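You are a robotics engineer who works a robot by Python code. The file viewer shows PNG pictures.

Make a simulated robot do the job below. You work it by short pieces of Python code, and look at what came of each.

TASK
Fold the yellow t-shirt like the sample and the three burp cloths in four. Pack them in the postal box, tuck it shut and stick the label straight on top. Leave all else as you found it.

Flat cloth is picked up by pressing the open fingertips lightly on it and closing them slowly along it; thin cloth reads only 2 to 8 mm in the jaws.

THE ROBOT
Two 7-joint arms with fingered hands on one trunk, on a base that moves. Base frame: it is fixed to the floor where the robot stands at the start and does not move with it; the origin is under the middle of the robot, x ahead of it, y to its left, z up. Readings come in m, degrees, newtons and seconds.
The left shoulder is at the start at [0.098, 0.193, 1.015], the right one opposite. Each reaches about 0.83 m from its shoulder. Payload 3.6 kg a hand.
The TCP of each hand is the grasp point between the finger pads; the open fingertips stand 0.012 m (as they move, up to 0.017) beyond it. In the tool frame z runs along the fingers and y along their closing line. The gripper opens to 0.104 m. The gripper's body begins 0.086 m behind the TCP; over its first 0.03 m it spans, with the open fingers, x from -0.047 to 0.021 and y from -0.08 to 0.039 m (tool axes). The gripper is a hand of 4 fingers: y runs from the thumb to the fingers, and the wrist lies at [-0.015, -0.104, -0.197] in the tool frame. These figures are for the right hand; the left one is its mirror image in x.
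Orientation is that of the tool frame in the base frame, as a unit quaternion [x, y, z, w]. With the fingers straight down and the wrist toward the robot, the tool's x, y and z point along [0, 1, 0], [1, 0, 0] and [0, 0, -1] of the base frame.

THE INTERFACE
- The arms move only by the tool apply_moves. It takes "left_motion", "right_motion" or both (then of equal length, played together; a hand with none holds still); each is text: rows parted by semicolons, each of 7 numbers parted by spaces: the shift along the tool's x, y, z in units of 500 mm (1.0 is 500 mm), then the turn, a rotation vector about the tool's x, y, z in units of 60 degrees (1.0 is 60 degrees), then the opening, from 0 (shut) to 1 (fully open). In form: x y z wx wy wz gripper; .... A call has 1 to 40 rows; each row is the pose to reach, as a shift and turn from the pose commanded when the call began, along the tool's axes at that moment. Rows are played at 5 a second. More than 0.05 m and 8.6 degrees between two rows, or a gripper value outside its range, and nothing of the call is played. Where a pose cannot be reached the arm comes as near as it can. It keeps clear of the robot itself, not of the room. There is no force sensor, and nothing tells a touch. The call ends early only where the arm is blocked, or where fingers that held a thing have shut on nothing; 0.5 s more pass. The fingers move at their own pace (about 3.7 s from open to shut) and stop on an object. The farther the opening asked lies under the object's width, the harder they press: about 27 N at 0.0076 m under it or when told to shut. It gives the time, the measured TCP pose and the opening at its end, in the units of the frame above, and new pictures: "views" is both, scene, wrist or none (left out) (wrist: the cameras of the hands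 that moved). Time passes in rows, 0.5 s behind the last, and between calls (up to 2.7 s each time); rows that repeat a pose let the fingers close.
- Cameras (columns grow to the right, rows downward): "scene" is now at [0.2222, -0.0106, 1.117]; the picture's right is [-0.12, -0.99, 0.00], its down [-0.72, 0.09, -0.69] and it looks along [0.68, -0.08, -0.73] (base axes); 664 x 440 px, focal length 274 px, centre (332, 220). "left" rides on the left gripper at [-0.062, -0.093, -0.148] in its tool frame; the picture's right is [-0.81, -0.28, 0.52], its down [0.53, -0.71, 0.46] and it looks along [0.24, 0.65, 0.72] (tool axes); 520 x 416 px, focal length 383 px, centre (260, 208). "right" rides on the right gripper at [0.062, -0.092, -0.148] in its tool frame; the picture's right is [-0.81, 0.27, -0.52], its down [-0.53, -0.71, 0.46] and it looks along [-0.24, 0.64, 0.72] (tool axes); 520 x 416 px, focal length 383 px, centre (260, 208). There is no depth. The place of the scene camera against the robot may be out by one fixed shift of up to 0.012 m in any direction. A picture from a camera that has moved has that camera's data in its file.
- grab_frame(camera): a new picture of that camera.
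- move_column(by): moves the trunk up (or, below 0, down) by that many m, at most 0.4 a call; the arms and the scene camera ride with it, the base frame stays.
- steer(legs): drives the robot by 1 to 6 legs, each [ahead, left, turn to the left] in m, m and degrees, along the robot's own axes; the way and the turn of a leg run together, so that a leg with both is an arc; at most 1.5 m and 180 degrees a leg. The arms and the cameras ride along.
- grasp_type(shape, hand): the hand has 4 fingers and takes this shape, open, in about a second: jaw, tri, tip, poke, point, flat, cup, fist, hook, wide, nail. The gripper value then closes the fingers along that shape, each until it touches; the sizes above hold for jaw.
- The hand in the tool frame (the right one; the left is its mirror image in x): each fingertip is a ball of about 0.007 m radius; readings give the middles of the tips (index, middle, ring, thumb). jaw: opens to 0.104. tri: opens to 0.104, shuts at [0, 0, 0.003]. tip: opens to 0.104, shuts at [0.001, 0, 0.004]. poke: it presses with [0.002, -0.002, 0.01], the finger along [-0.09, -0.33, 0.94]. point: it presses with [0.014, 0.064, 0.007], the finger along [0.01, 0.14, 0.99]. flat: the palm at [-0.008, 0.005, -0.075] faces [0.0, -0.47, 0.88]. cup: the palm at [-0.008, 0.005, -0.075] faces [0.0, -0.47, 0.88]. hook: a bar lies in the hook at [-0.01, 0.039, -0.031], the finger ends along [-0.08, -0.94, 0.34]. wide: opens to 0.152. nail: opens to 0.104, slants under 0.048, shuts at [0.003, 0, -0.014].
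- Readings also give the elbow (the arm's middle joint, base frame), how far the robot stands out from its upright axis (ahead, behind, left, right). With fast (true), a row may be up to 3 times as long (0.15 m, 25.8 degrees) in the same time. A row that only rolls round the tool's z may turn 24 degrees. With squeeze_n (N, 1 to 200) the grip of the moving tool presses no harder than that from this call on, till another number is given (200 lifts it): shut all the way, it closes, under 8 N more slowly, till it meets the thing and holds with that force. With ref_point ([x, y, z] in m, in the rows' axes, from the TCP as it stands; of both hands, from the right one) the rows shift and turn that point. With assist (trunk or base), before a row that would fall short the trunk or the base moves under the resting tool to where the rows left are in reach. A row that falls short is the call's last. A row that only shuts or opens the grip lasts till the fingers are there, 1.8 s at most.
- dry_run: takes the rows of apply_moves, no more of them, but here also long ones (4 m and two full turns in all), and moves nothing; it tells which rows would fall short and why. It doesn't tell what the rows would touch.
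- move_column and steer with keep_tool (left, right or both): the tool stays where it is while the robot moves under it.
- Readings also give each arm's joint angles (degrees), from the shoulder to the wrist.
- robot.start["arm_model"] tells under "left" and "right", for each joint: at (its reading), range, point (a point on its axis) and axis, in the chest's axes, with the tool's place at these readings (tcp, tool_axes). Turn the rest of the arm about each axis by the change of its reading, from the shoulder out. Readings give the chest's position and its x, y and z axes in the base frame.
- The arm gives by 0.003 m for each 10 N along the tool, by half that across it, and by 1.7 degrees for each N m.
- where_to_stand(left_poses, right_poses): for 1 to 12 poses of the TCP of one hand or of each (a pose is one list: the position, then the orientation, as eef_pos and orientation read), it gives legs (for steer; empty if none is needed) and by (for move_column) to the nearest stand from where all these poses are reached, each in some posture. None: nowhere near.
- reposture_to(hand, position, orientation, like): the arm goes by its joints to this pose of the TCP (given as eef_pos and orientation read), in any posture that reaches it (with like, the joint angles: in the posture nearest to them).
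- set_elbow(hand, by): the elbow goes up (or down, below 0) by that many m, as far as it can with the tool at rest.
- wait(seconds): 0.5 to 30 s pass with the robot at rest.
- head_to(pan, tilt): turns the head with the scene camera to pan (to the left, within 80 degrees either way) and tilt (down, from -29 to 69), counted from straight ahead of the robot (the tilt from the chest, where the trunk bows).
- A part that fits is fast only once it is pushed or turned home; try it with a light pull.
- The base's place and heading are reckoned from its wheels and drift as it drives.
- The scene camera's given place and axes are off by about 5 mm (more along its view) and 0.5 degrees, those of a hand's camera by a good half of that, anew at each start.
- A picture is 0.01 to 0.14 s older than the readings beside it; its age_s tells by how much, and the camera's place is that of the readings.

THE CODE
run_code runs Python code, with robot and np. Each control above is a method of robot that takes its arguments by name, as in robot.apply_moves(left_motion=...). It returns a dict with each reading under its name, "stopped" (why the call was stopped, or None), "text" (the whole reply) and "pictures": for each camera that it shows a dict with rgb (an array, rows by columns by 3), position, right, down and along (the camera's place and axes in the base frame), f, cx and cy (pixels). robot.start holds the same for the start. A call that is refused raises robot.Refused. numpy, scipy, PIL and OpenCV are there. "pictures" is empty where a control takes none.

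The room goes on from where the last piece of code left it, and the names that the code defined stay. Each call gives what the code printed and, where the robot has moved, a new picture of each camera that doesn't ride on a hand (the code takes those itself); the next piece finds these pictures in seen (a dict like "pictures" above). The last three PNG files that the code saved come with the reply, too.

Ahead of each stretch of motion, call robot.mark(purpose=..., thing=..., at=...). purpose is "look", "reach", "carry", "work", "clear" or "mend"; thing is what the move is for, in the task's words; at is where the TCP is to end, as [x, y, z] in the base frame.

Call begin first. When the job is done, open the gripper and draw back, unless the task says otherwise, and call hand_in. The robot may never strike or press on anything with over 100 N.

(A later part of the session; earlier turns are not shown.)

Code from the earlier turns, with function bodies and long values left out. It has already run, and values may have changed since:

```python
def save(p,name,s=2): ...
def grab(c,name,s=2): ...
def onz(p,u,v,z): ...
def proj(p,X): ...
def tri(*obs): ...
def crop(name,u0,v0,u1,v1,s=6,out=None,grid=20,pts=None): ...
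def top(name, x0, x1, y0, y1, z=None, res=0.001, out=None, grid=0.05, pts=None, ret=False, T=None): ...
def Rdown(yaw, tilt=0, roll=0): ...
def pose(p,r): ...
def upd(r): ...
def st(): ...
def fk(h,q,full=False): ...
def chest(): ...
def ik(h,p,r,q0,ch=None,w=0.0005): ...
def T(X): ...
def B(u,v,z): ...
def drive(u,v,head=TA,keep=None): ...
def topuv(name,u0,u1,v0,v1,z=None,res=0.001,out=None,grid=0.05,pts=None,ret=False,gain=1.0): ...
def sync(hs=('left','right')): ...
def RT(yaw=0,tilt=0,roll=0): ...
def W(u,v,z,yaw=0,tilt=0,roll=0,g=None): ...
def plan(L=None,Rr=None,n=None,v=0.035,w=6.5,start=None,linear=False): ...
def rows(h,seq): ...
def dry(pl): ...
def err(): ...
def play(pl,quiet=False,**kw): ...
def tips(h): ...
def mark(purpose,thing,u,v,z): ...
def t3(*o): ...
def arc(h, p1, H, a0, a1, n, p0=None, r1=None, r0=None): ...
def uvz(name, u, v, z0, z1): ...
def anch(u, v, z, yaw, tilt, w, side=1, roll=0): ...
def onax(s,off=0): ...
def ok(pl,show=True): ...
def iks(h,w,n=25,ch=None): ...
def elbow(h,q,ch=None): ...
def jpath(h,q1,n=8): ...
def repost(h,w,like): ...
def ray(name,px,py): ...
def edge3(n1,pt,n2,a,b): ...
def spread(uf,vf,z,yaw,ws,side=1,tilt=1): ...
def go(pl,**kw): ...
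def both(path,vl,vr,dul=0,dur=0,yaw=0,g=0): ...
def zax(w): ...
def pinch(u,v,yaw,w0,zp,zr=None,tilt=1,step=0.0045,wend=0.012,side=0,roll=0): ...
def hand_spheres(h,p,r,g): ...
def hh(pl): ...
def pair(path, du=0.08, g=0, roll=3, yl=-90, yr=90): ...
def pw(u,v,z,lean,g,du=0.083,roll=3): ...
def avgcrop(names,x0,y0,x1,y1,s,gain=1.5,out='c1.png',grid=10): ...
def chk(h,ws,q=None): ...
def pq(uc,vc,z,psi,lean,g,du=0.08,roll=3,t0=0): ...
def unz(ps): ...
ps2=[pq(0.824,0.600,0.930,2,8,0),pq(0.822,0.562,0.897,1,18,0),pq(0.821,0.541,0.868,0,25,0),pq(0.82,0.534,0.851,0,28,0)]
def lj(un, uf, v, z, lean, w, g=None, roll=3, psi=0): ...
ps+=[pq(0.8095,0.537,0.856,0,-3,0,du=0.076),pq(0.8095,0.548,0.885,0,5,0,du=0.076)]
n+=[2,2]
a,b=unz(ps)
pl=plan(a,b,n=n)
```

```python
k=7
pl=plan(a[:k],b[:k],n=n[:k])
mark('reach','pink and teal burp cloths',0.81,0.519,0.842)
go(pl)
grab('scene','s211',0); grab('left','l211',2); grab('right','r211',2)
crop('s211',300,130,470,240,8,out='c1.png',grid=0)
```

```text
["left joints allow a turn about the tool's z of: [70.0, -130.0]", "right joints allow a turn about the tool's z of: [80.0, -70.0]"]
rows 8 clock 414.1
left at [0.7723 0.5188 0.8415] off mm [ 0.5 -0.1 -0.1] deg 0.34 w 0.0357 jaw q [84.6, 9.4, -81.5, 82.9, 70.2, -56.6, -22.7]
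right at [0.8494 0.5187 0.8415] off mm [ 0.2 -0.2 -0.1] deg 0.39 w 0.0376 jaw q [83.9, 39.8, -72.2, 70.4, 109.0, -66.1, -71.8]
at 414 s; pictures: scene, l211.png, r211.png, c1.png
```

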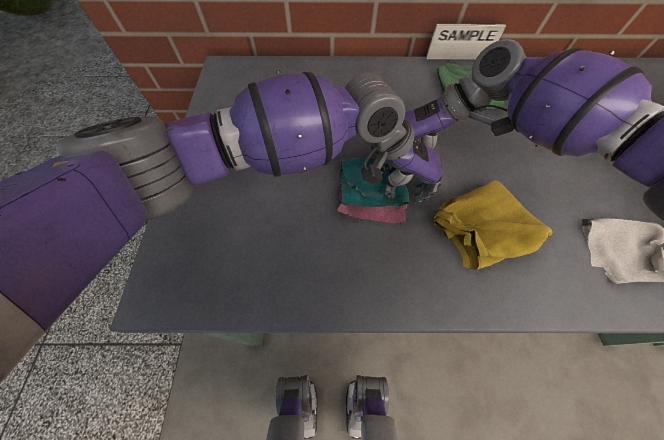

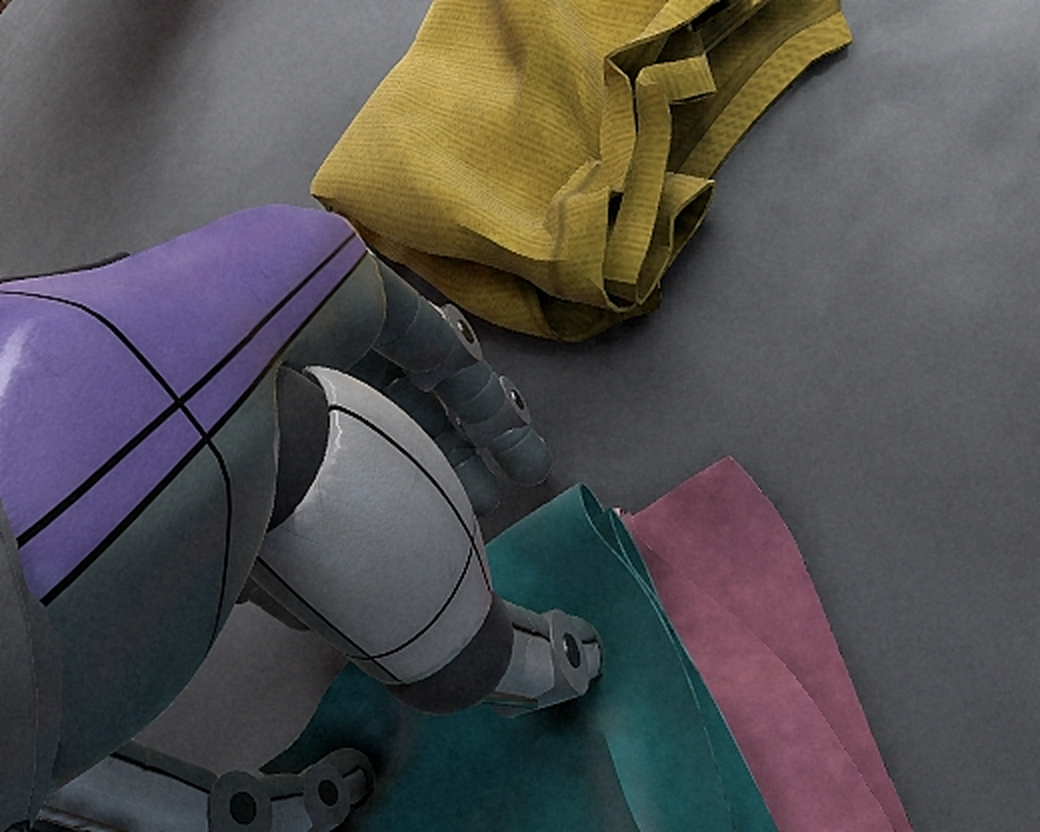

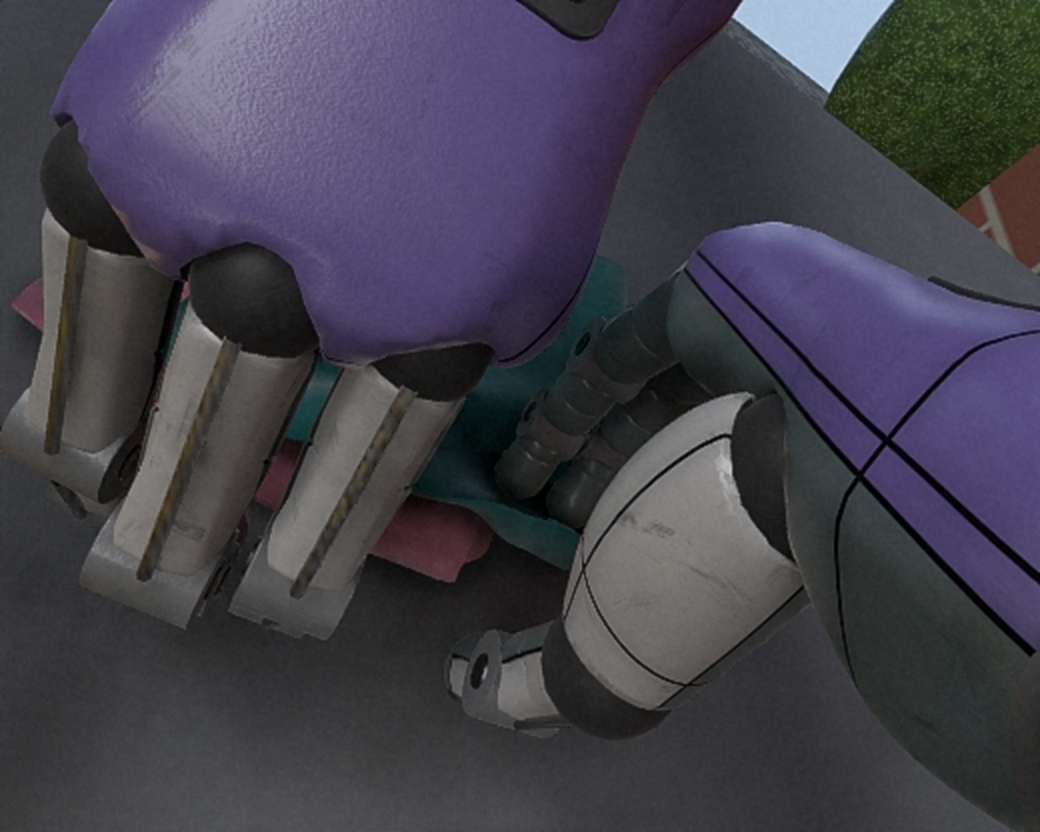

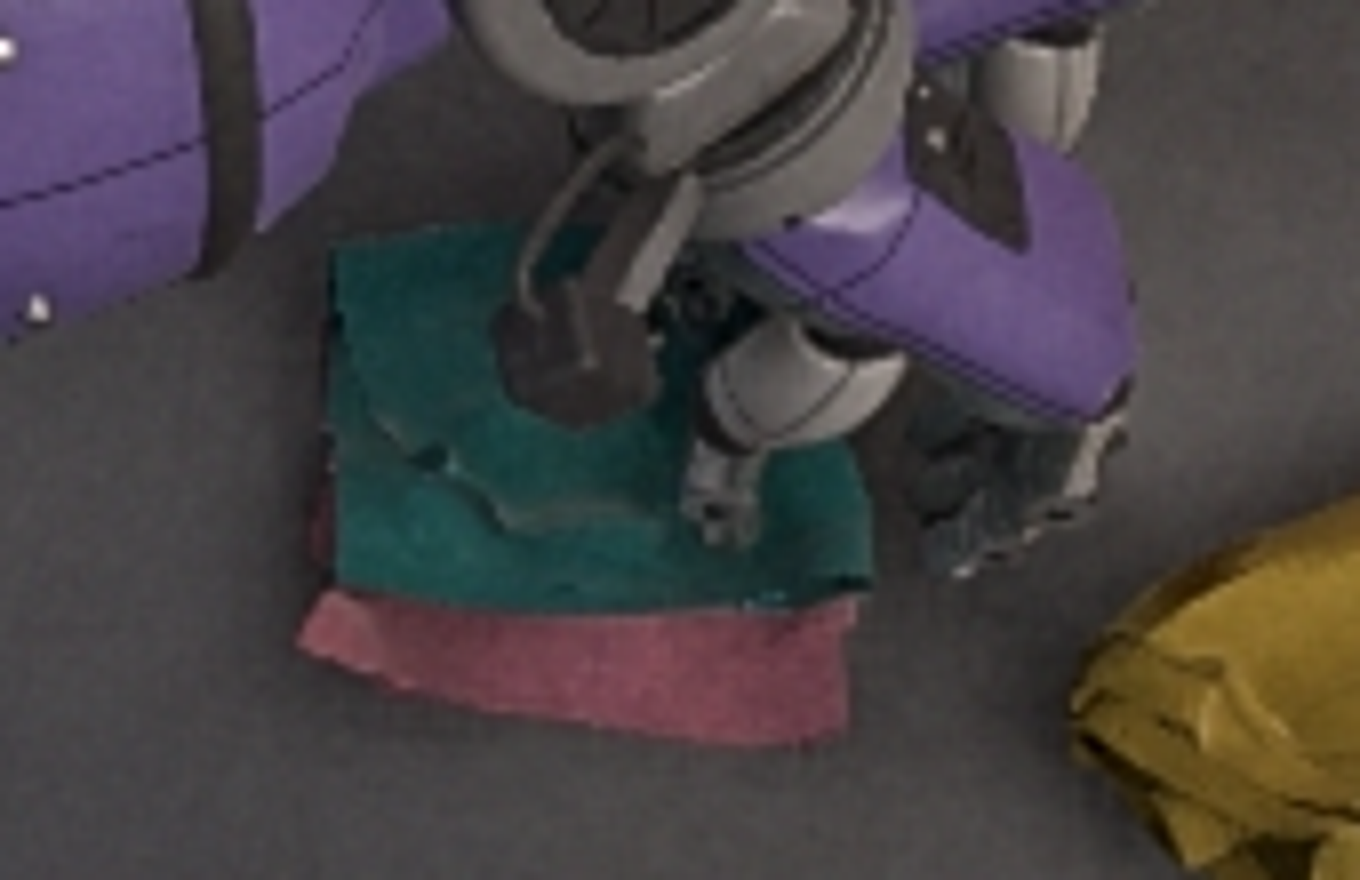

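```python
for i in range(3): grab('right','r211_%d'%i,0); grab('left','l211_%d'%i,0)
avgcrop(['r211_%d'%i for i in range(3)],110,180,320,380,5,2.5,'c2.png',20)
avgcrop(['l211_%d'%i for i in range(3)],220,200,420,400,5,1.5,'c3.png',20)
for nm,x,y,zs in (('r211',228,290,(0.824,0.83)),('r211',246,268,(0.828,0.836)),('r211',186,277,(0.824,0.83)),('r211',208,249,(0.838,0.846)),('r211',250,268,(0.835,0.845)),('l211',291,242,(0.84,0.85)),('l211',310,255,(0.83,0.836)),('l211',364,229,(0.824,0.83)),('l211',244,270,(0.84,0.85))):
    print(nm,x,y,[np.round(T(onz(nm,x,y,z)),4) for z in zs])
print(t3(('l211',291,242),('s211',409,203)))
print(tips('left'),tips('right'))
```

```text
r211 228 290 [array([0.842 , 0.5179, 0.824 ]), array([0.8403, 0.5143, 0.83  ])]
r211 246 268 [array([0.846 , 0.5322, 0.828 ]), array([0.8435, 0.5265, 0.836 ])]
r211 186 277 [array([0.8199, 0.5133, 0.824 ]), array([0.8189, 0.5098, 0.83  ])]
r211 208 249 [array([0.8217, 0.524 , 0.838 ]), array([0.8202, 0.5183, 0.846 ])]
r211 250 268 [array([0.8458, 0.5284, 0.835 ]), array([0.8424, 0.5212, 0.845 ])]
l211 291 242 [array([0.7507, 0.5079, 0.84  ]), array([0.7474, 0.5141, 0.85  ])]
l211 310 255 [array([0.7477, 0.5139, 0.83  ]), array([0.746 , 0.5172, 0.836 ])]
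l211 364 229 [array([0.7196, 0.5144, 0.824 ]), array([0.7189, 0.5176, 0.83  ])]
l211 244 270 [array([0.7796, 0.5064, 0.84  ]), array([0.7744, 0.5127, 0.85  ])]
(array([0.7464, 0.517 , 0.8573]), [0.0018, 0.0018])
[[0.7661 0.4929 0.836 ]
 [0.7839 0.4928 0.8368]
 [0.7991 0.4919 0.8402]
 [0.7722 0.5464 0.8407]] [[0.843  0.5443 0.8386]
 [0.8605 0.5462 0.8386]
 [0.877  0.545  0.8415]
 [0.8492 0.4922 0.8364]]
at 414 s; pictures: c2.png, c3.png
```

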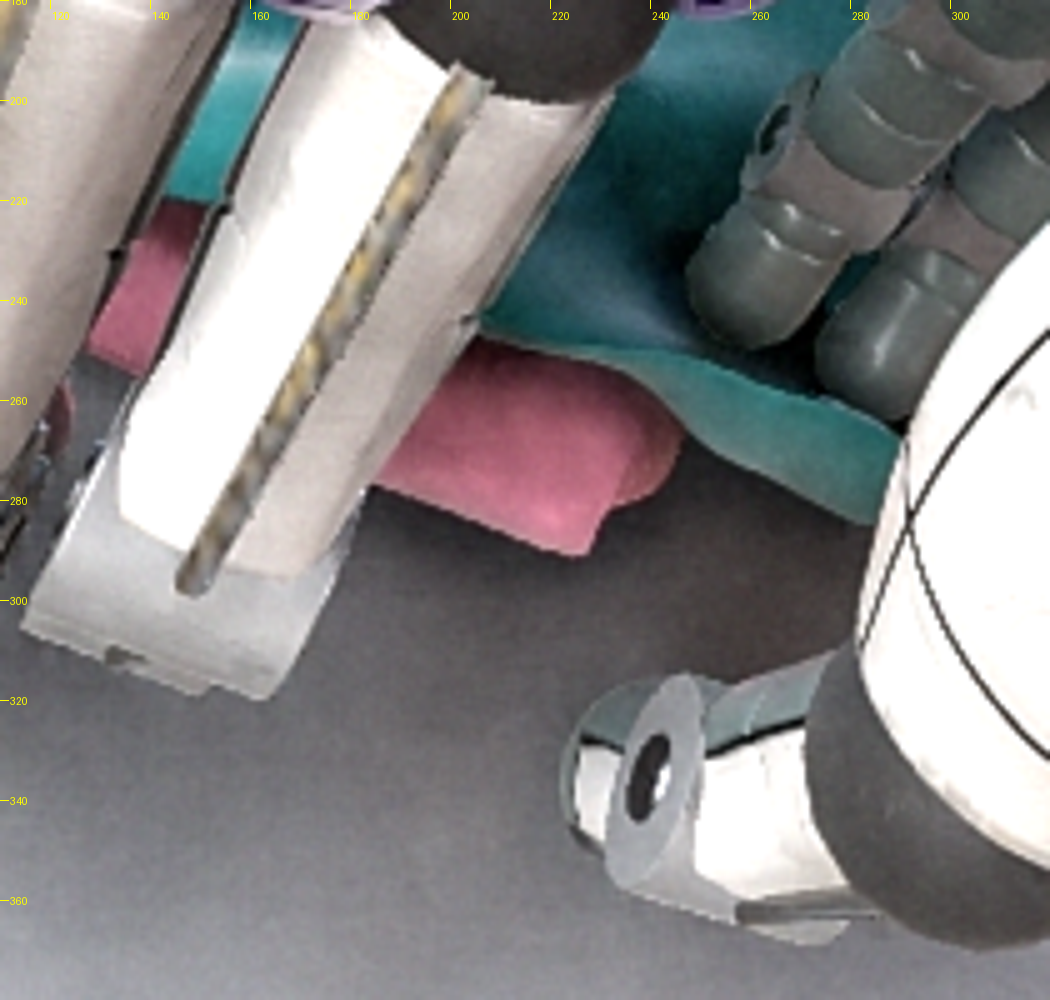

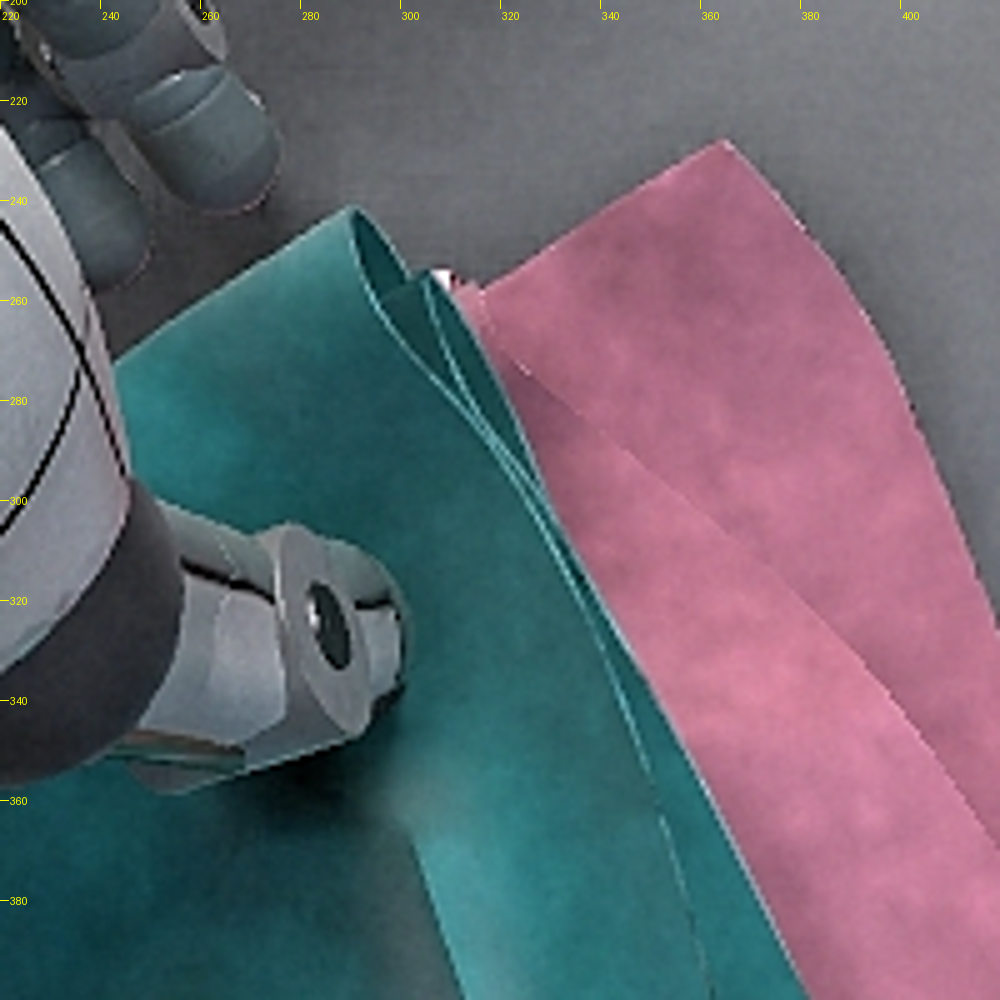

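```python
un,uf=0.761,0.831
ps=[lj(0.770,0.846,0.546,0.857,2,0.039),lj(un,uf,0.547,0.857,1,0.039),lj(un,uf,0.547,0.8315,1,0.039)]; n=[1,1,3]
for w,ln in ((0.0345,1),(0.03,0),(0.0255,-2),(0.021,-6),(0.0165,-10),(0.012,-13)):
    ps.append(lj(un,uf,0.547,0.8315,ln,w)); n.append(1)
for i in range(4): ps.append(lj(un,uf,0.547,0.833,-13,0.010,g=0)); n.append(1)
ps+=[pq(0.796,0.538,0.856,0,-3,0,du=0.071),pq(0.796,0.549,0.885,0,5,0,du=0.072)]; n+=[2,2]
a,b=unz(ps)
pl=plan(a,b,n=n); c=hh(pl); print(np.round(c,3))
if min(c)>0.008:
    mark('reach','pink and teal burp cloths',0.796,0.535,0.834)
    go(pl,squeeze_n=15)
grab('scene','s212',0); grab('left','l212',2); grab('right','r212',2)
crop('s212',300,130,470,240,8,out='c1.png',grid=0)
```

```text
[0.019 0.013 0.013 0.013 0.013 0.013 0.013 0.013 0.013 0.013 0.013 0.013
 0.013 0.013 0.013 0.013 0.014 0.014 0.015]
["left joints allow a turn about the tool's z of: [80.0, -140.0]", "right joints allow a turn about the tool's z of: [80.0, -120.0]"]
rows 19 clock 418.4
left at [0.7602 0.5487 0.8852] off mm [ 0.2 -0.3  0.2] deg 0.28 w 0.0 jaw q [88.7, 15.1, -80.5, 93.6, 71.5, -62.3, -16.8]
right at [0.8316 0.5487 0.8853] off mm [-0.4 -0.3  0.3] deg 0.29 w 0.0 jaw q [86.8, 42.6, -73.1, 81.4, 109.3, -64.4, -62.8]
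at 420 s; pictures: scene, l212.png, r212.png, c1.png
```

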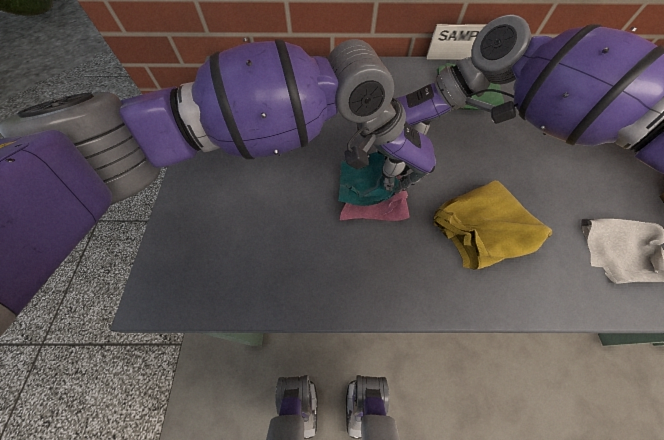

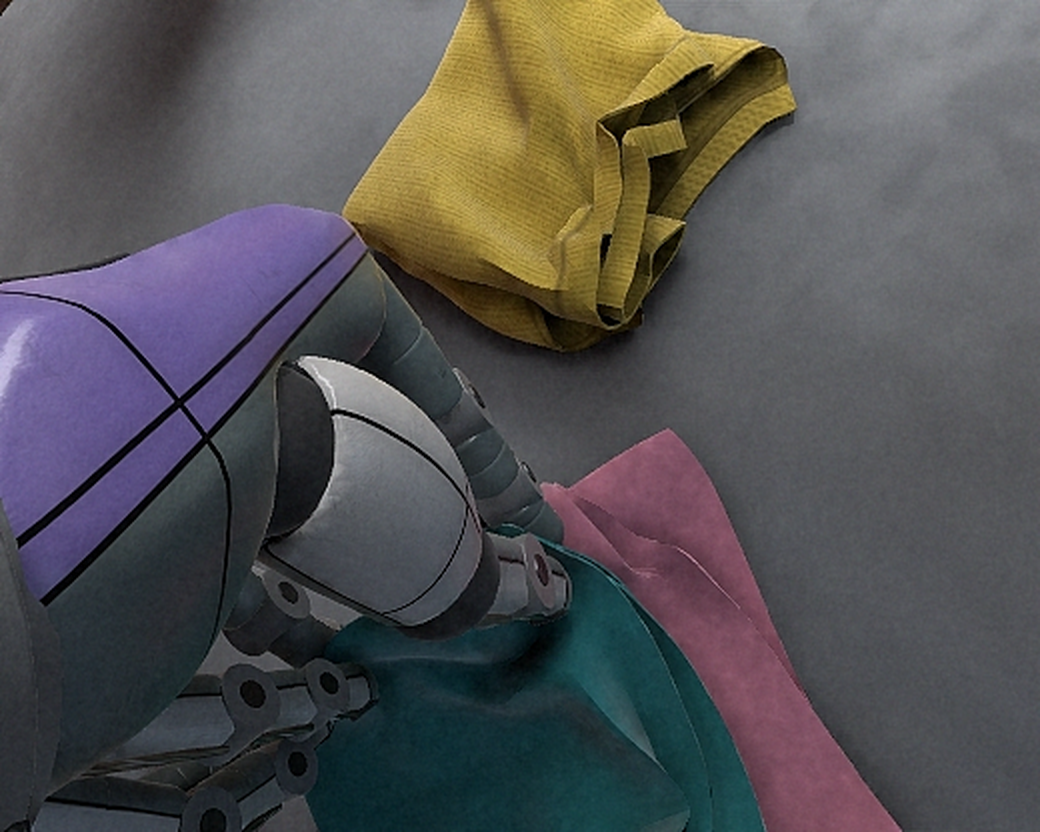

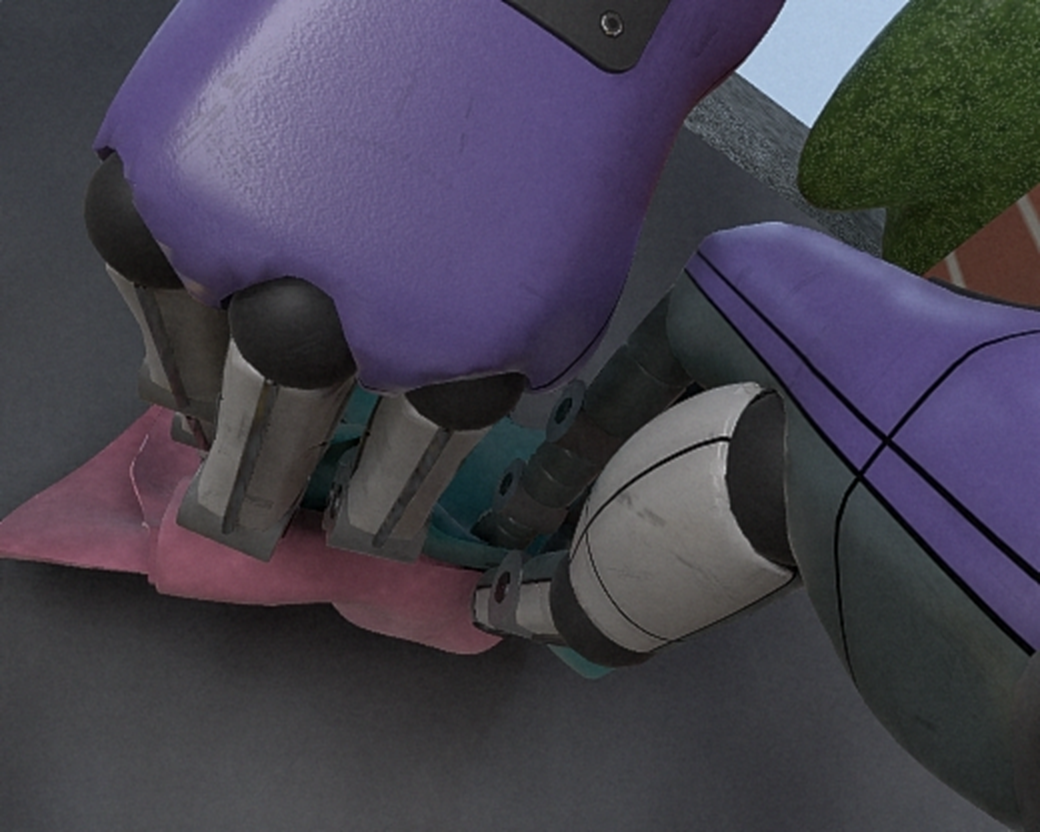

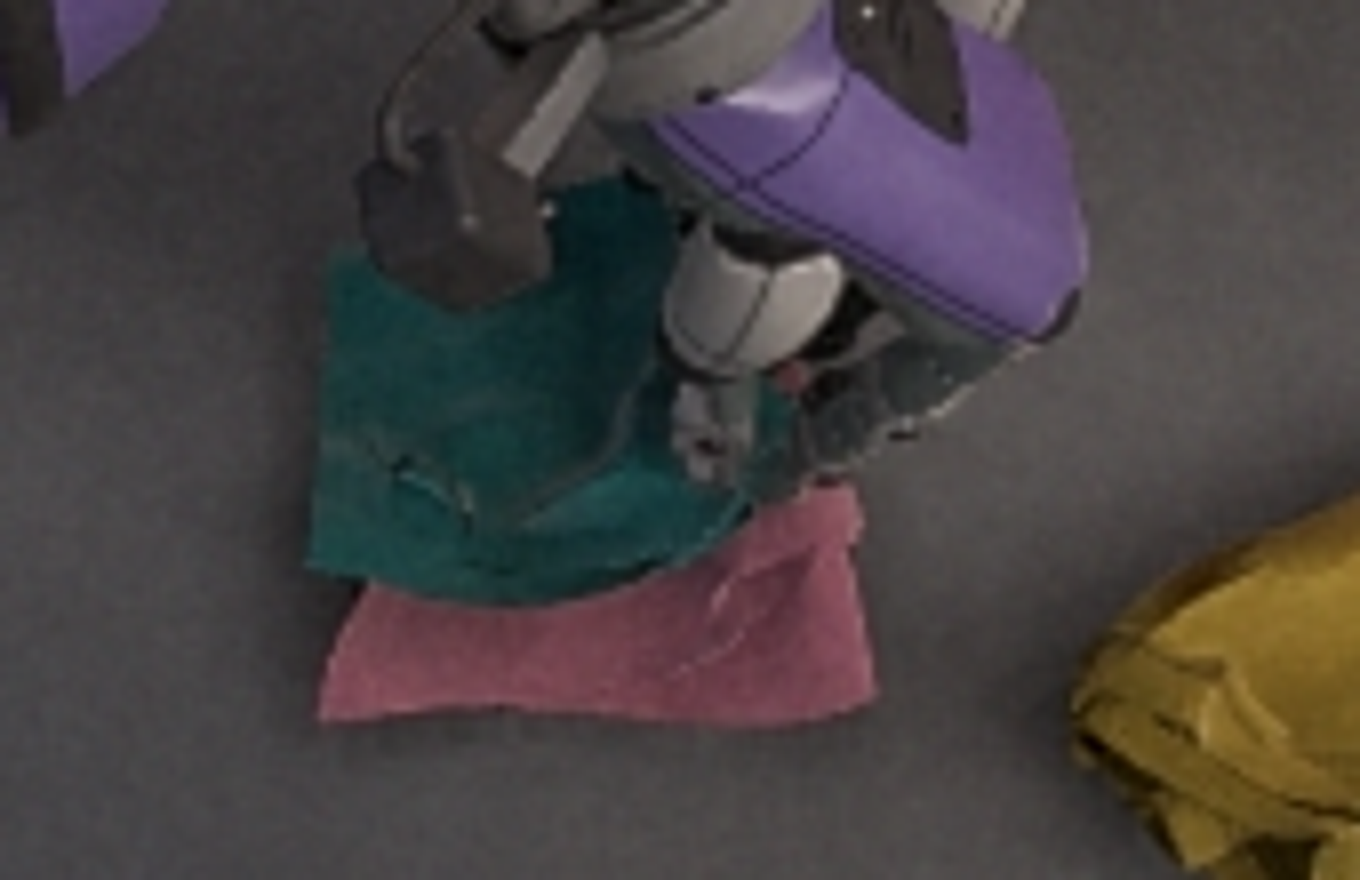

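```python
for i in range(3): grab('right','r212_%d'%i,0); grab('left','l212_%d'%i,0)
avgcrop(['r212_%d'%i for i in range(3)],0,180,320,380,4,2.5,'c2.png',20)
avgcrop(['l212_%d'%i for i in range(3)],220,200,460,416,4,1.5,'c3.png',20)
for nm,x,y in (('r212',78,293),('r212',125,303),('r212',165,301),('r212',200,320),('r212',240,327),('r212',251,320),('l212',334,215),('l212',288,243),('l212',272,243)):
    print(nm,x,y,[np.round(T(onz(nm,x,y,z))[:2],4) for z in (0.825,0.833,0.84)])
print(t3(('l212',334,215),('s212',409.5,217)))
print(t3(('l212',288,243),('r212',76,287)))
print(tips('left'),tips('right'))
```

```text
r212 78 293 [array([0.7613, 0.5324]), array([0.7619, 0.529 ]), array([0.7624, 0.5259])]
r212 125 303 [array([0.7845, 0.5388]), array([0.7842, 0.5351]), array([0.784 , 0.5318])]
r212 165 301 [array([0.8035, 0.5504]), array([0.8025, 0.5462]), array([0.8016, 0.5425])]
r212 200 320 [array([0.8267, 0.5497]), array([0.8248, 0.5456]), array([0.8231, 0.542 ])]
r212 240 327 [array([0.8517, 0.5575]), array([0.8488, 0.5531]), array([0.8462, 0.5492])]
r212 251 320 [array([0.8574, 0.5653]), array([0.8543, 0.5605]), array([0.8515, 0.5564])]
l212 334 215 [array([0.7238, 0.505 ]), array([0.7225, 0.5096]), array([0.7214, 0.5136])]
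l212 288 243 [array([0.7597, 0.5036]), array([0.757 , 0.5083]), array([0.7547, 0.5123])]
l212 272 243 [array([0.7702, 0.4967]), array([0.7672, 0.5016]), array([0.7645, 0.5059])]
(array([0.7206, 0.5181, 0.8507]), [0.0017, 0.0017])
(array([0.7562, 0.5208, 0.8514]), [0.0055, 0.0055])
[[0.7587 0.5437 0.8793]
 [0.7708 0.5447 0.8809]
 [0.7883 0.549  0.8873]
 [0.7636 0.5585 0.8825]] [[0.8249 0.5536 0.8812]
 [0.8434 0.5543 0.8812]
 [0.8596 0.5486 0.8835]
 [0.8311 0.5402 0.8808]]
at 423 s; pictures: c2.png, c3.png
```

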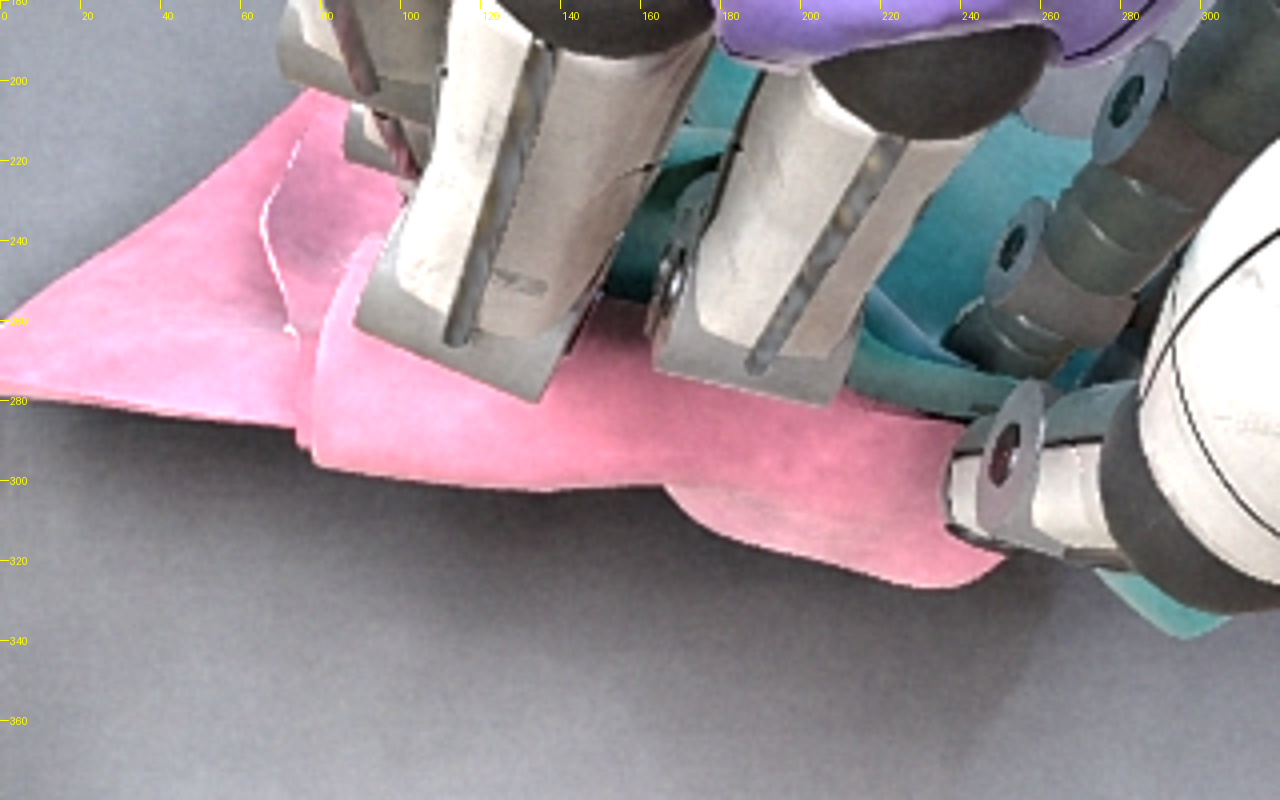

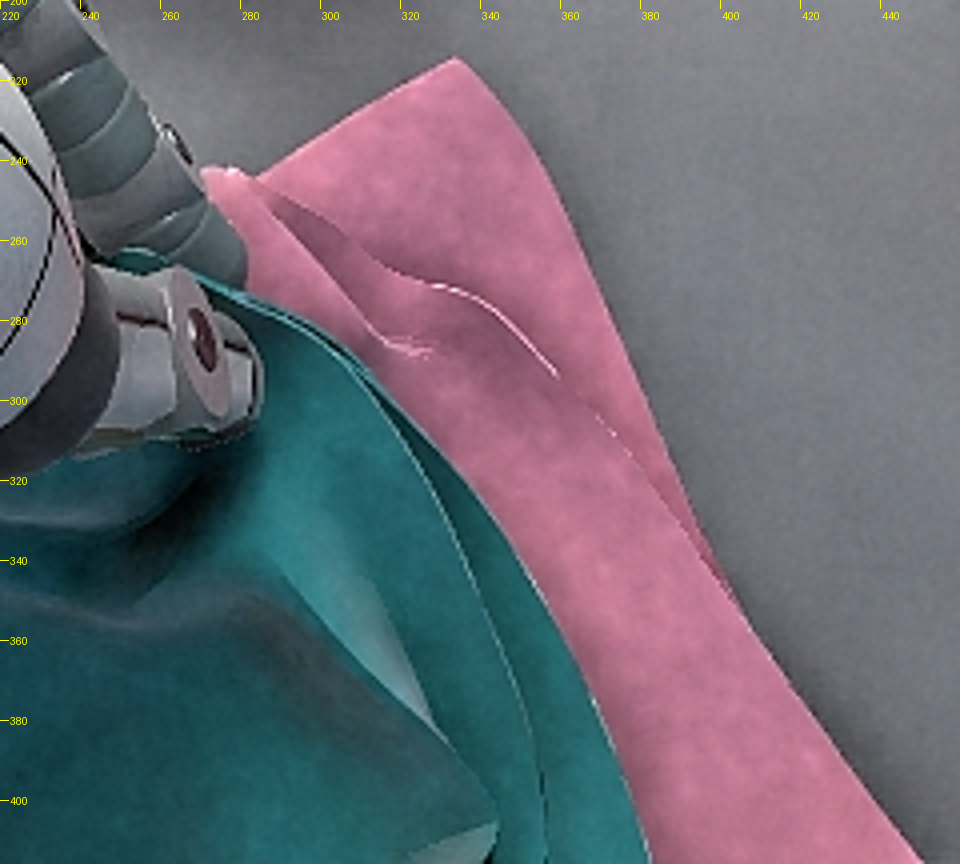

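```python
ps=[pq(0.796,0.575,0.925,0,8,0,du=0.072)]
a,b=unz(ps)
pl=plan(a,b,n=[3])
mark('carry','pink and teal burp cloths',0.796,0.575,0.925)
go(pl)
grab('scene','s213',0); grab('left','l213',2); grab('right','r213',2)
crop('s213',300,130,470,240,8,out='c1.png',grid=0)
```

```text
["left joints allow a turn about the tool's z of: [80.0, -140.0]", "right joints allow a turn about the tool's z of: [80.0, -120.0]"]
rows 3 clock 424.6
left at [0.7602 0.5749 0.9245] off mm [ 0.2 -0.1 -0.5] deg 0.21 w 0.0 jaw q [92.7, 18.3, -78.2, 98.5, 74.9, -68.3, -14.9]
right at [0.8316 0.5748 0.9247] off mm [-0.4 -0.2 -0.3] deg 0.14 w 0.0 jaw q [88.7, 41.8, -70.8, 84.5, 110.4, -65.1, -58.4]
at 425 s; pictures: scene, l213.png, r213.png, c1.png
```

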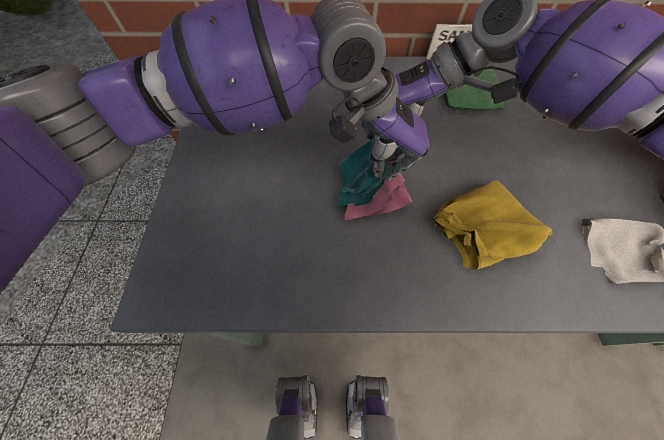

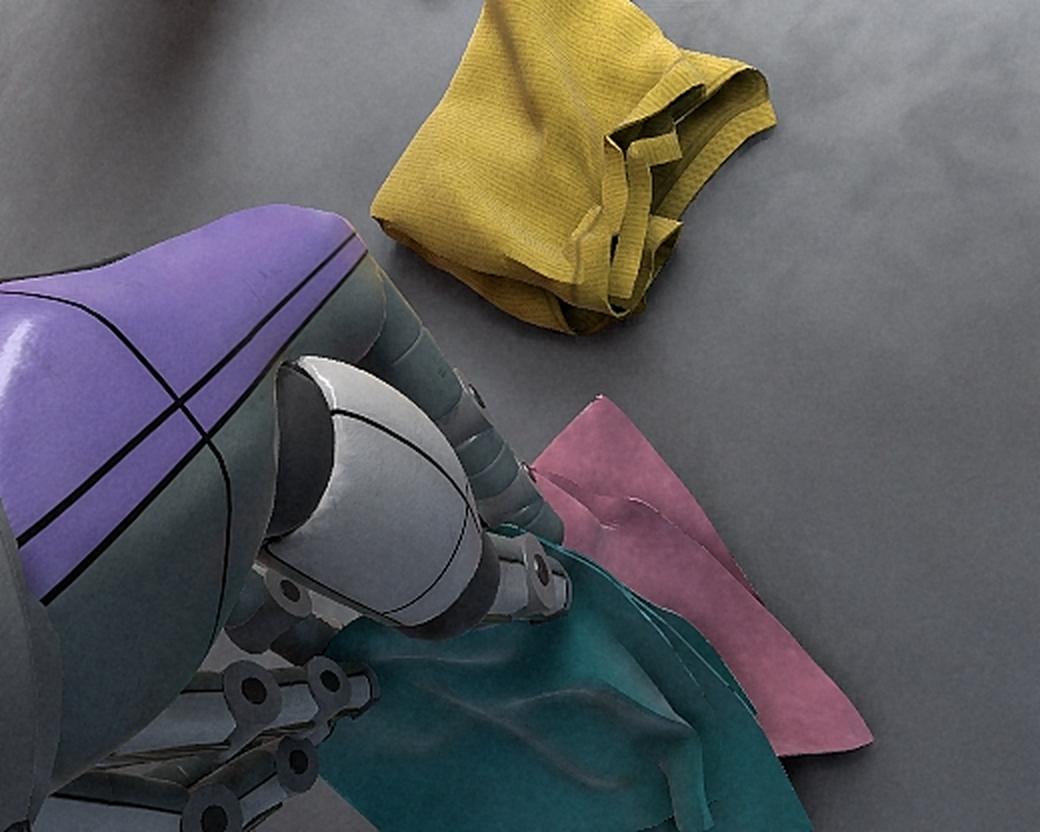

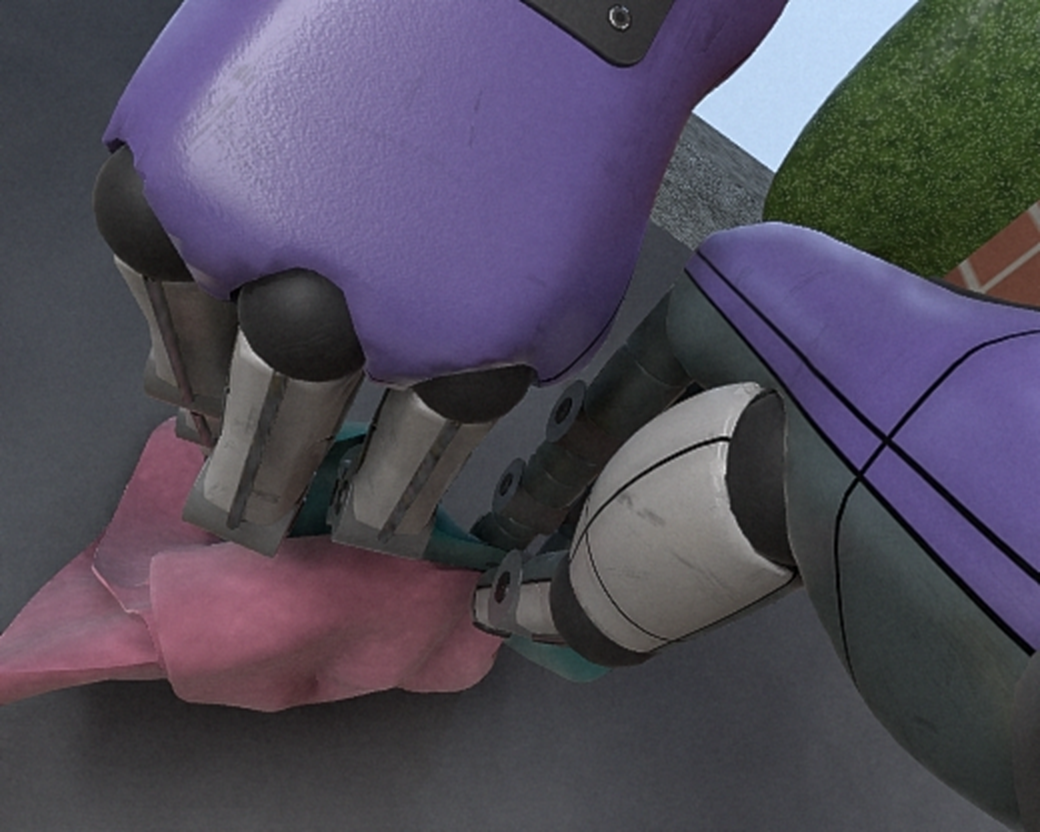

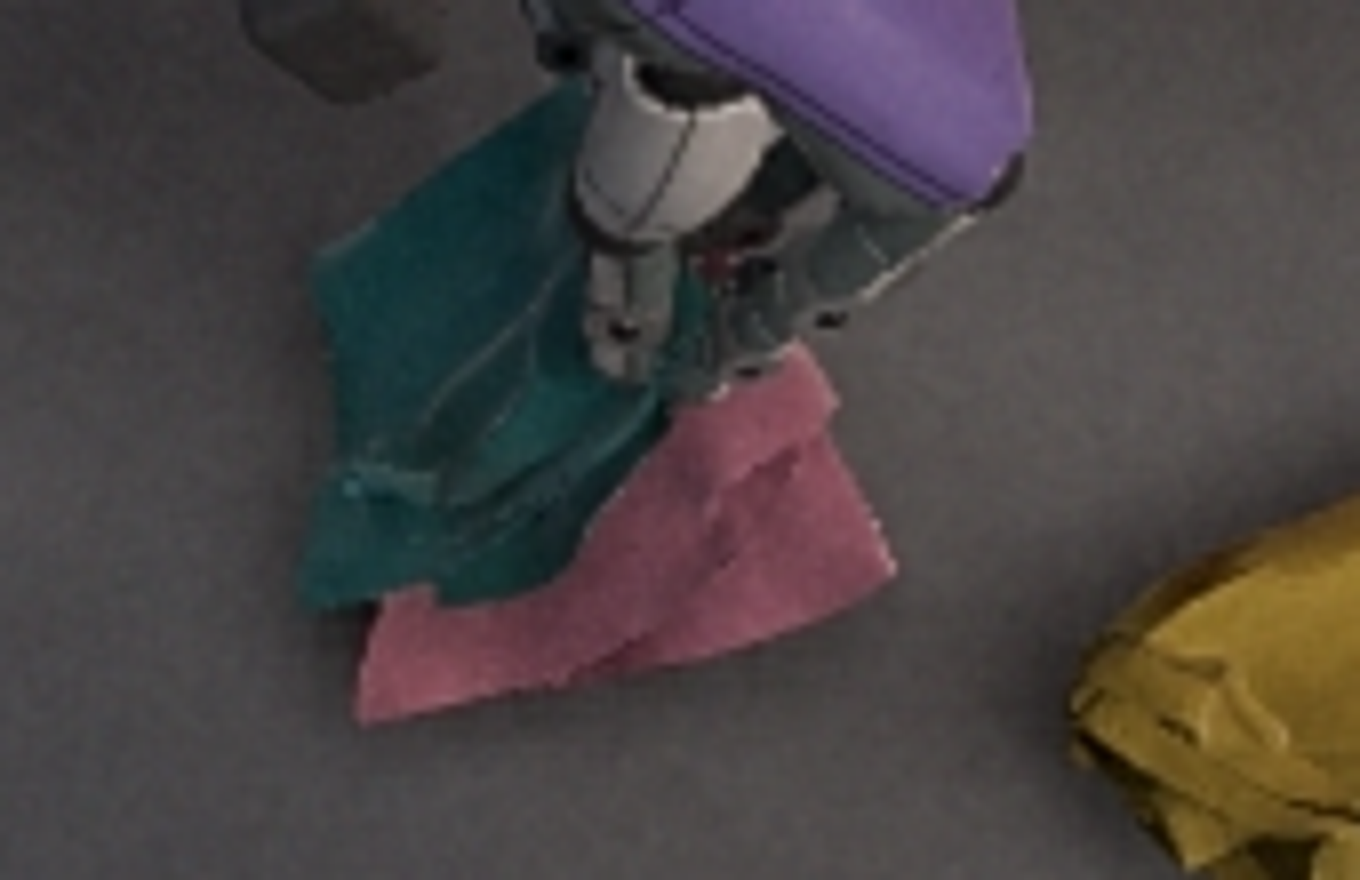

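```python
for i in range(3): grab('right','r213_%d'%i,0); grab('scene','s213_%d'%i,0)
avgcrop(['r213_%d'%i for i in range(3)],0,180,320,380,4,2.0,'c2.png',20)
avgcrop(['s213_%d'%i for i in range(3)],330,140,430,230,12,1.6,'c3.png',10)
print(t3(('l213',301,198),('s213',412,201.3)))
print(t3(('r213',87,348),('s213',404.5,181)))
print(t3(('r213',76,280),('s213',399.5,172.5)))
print(t3(('l213',437,371),('s213',345,220)))
```

```text
(array([0.7341, 0.5201, 0.8832]), [0.0022, 0.0022])
(array([0.7781, 0.5283, 0.8875]), [0.0012, 0.0012])
(array([0.7659, 0.5413, 0.9208]), [0.0055, 0.0055])
(array([0.7217, 0.6355, 0.8386]), [0.0005, 0.0005])
at 425 s; pictures: c2.png, c3.png
```

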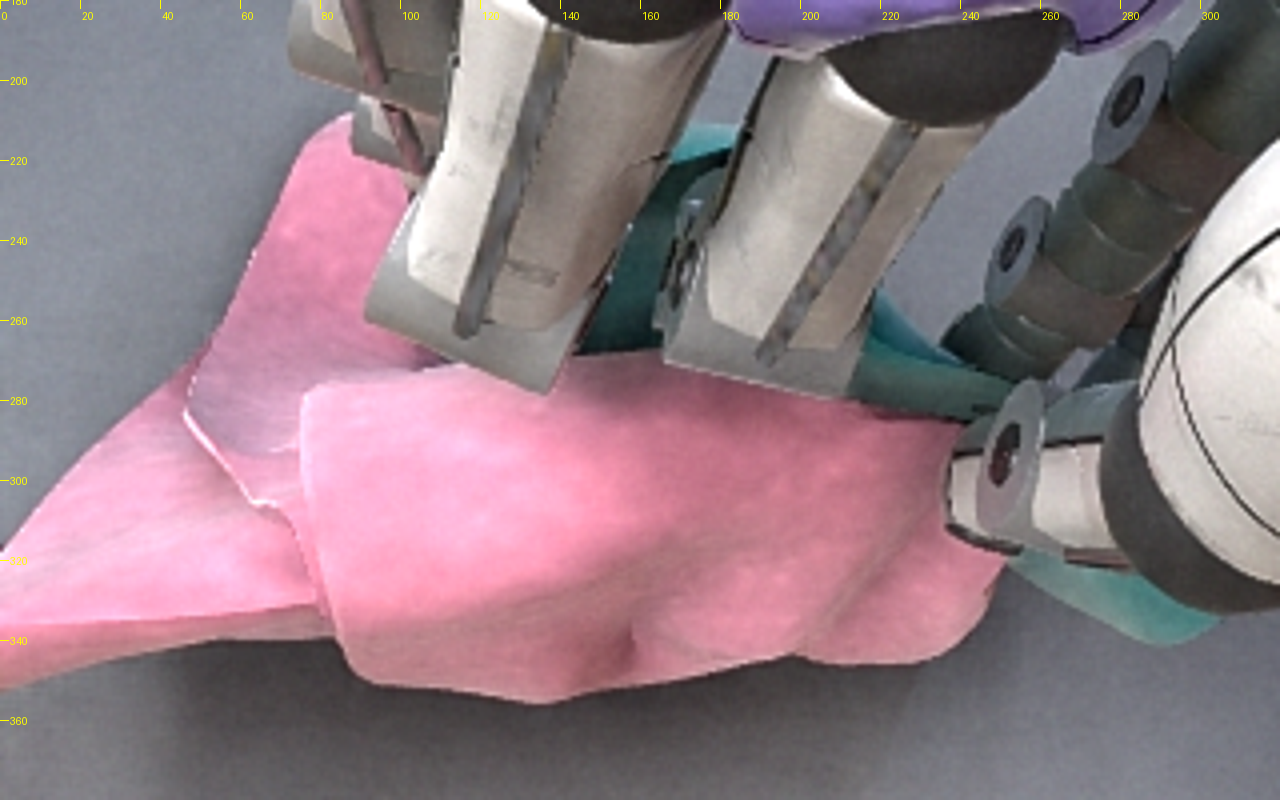

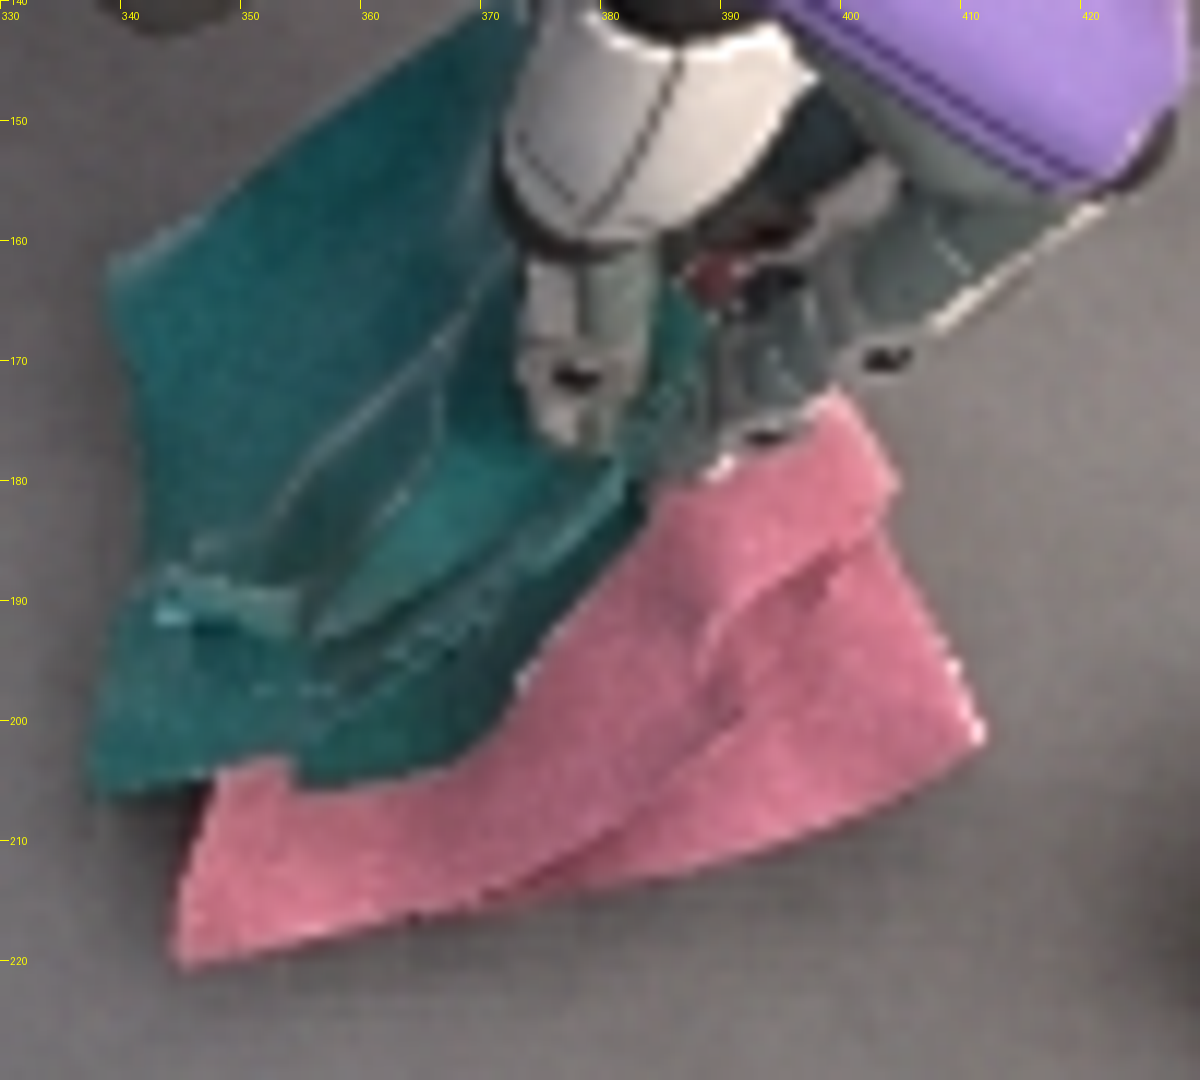

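```python
ps=[pq(0.796,0.549,0.885,0,8,0,du=0.072),pq(0.796,0.536,0.857,0,6,0,du=0.072),pq(0.796,0.534,0.843,0,2,0,du=0.072)]; n=[3,2,1]
for w in (0.012,0.018,0.024,0.03):
    ps.append(lj(0.76,0.832,0.546,0.842,2,w)); n.append(1)
ps+=[pq(0.796,0.528,0.862,0,0,0.037,du=0.072),pq(0.796,0.545,0.872,0,0,0.043,du=0.072)]; n+=[1,2]
a,b=unz(ps)
pl=plan(a,b,n=n); c=hh(pl)
if min(c)>0.008:
    mark('mend','pink and teal burp cloths',0.796,0.545,0.872)
    go(pl)
grab('scene','s214',0); grab('left','l214',2); grab('right','r214',2)
crop('s214',300,130,470,240,8,out='c1.png',grid=0)
```

```text
["left joints allow a turn about the tool's z of: [80.0, -120.0]", "right joints allow a turn about the tool's z of: [80.0, -120.0]"]
rows 13 clock 429.0
left at [0.7601 0.546  0.8716] off mm [ 0.1  1.  -0.4] deg 0.16 w 0.0418 jaw q [84.9, 17.2, -79.2, 93.7, 71.6, -57.0, -20.4]
right at [0.8318 0.5447 0.8721] off mm [-0.2 -0.3  0.1] deg 0.3 w 0.0424 jaw q [88.3, 41.4, -76.1, 81.3, 105.1, -64.6, -59.6]
at 429 s; pictures: scene, l214.png, r214.png, c1.png
```

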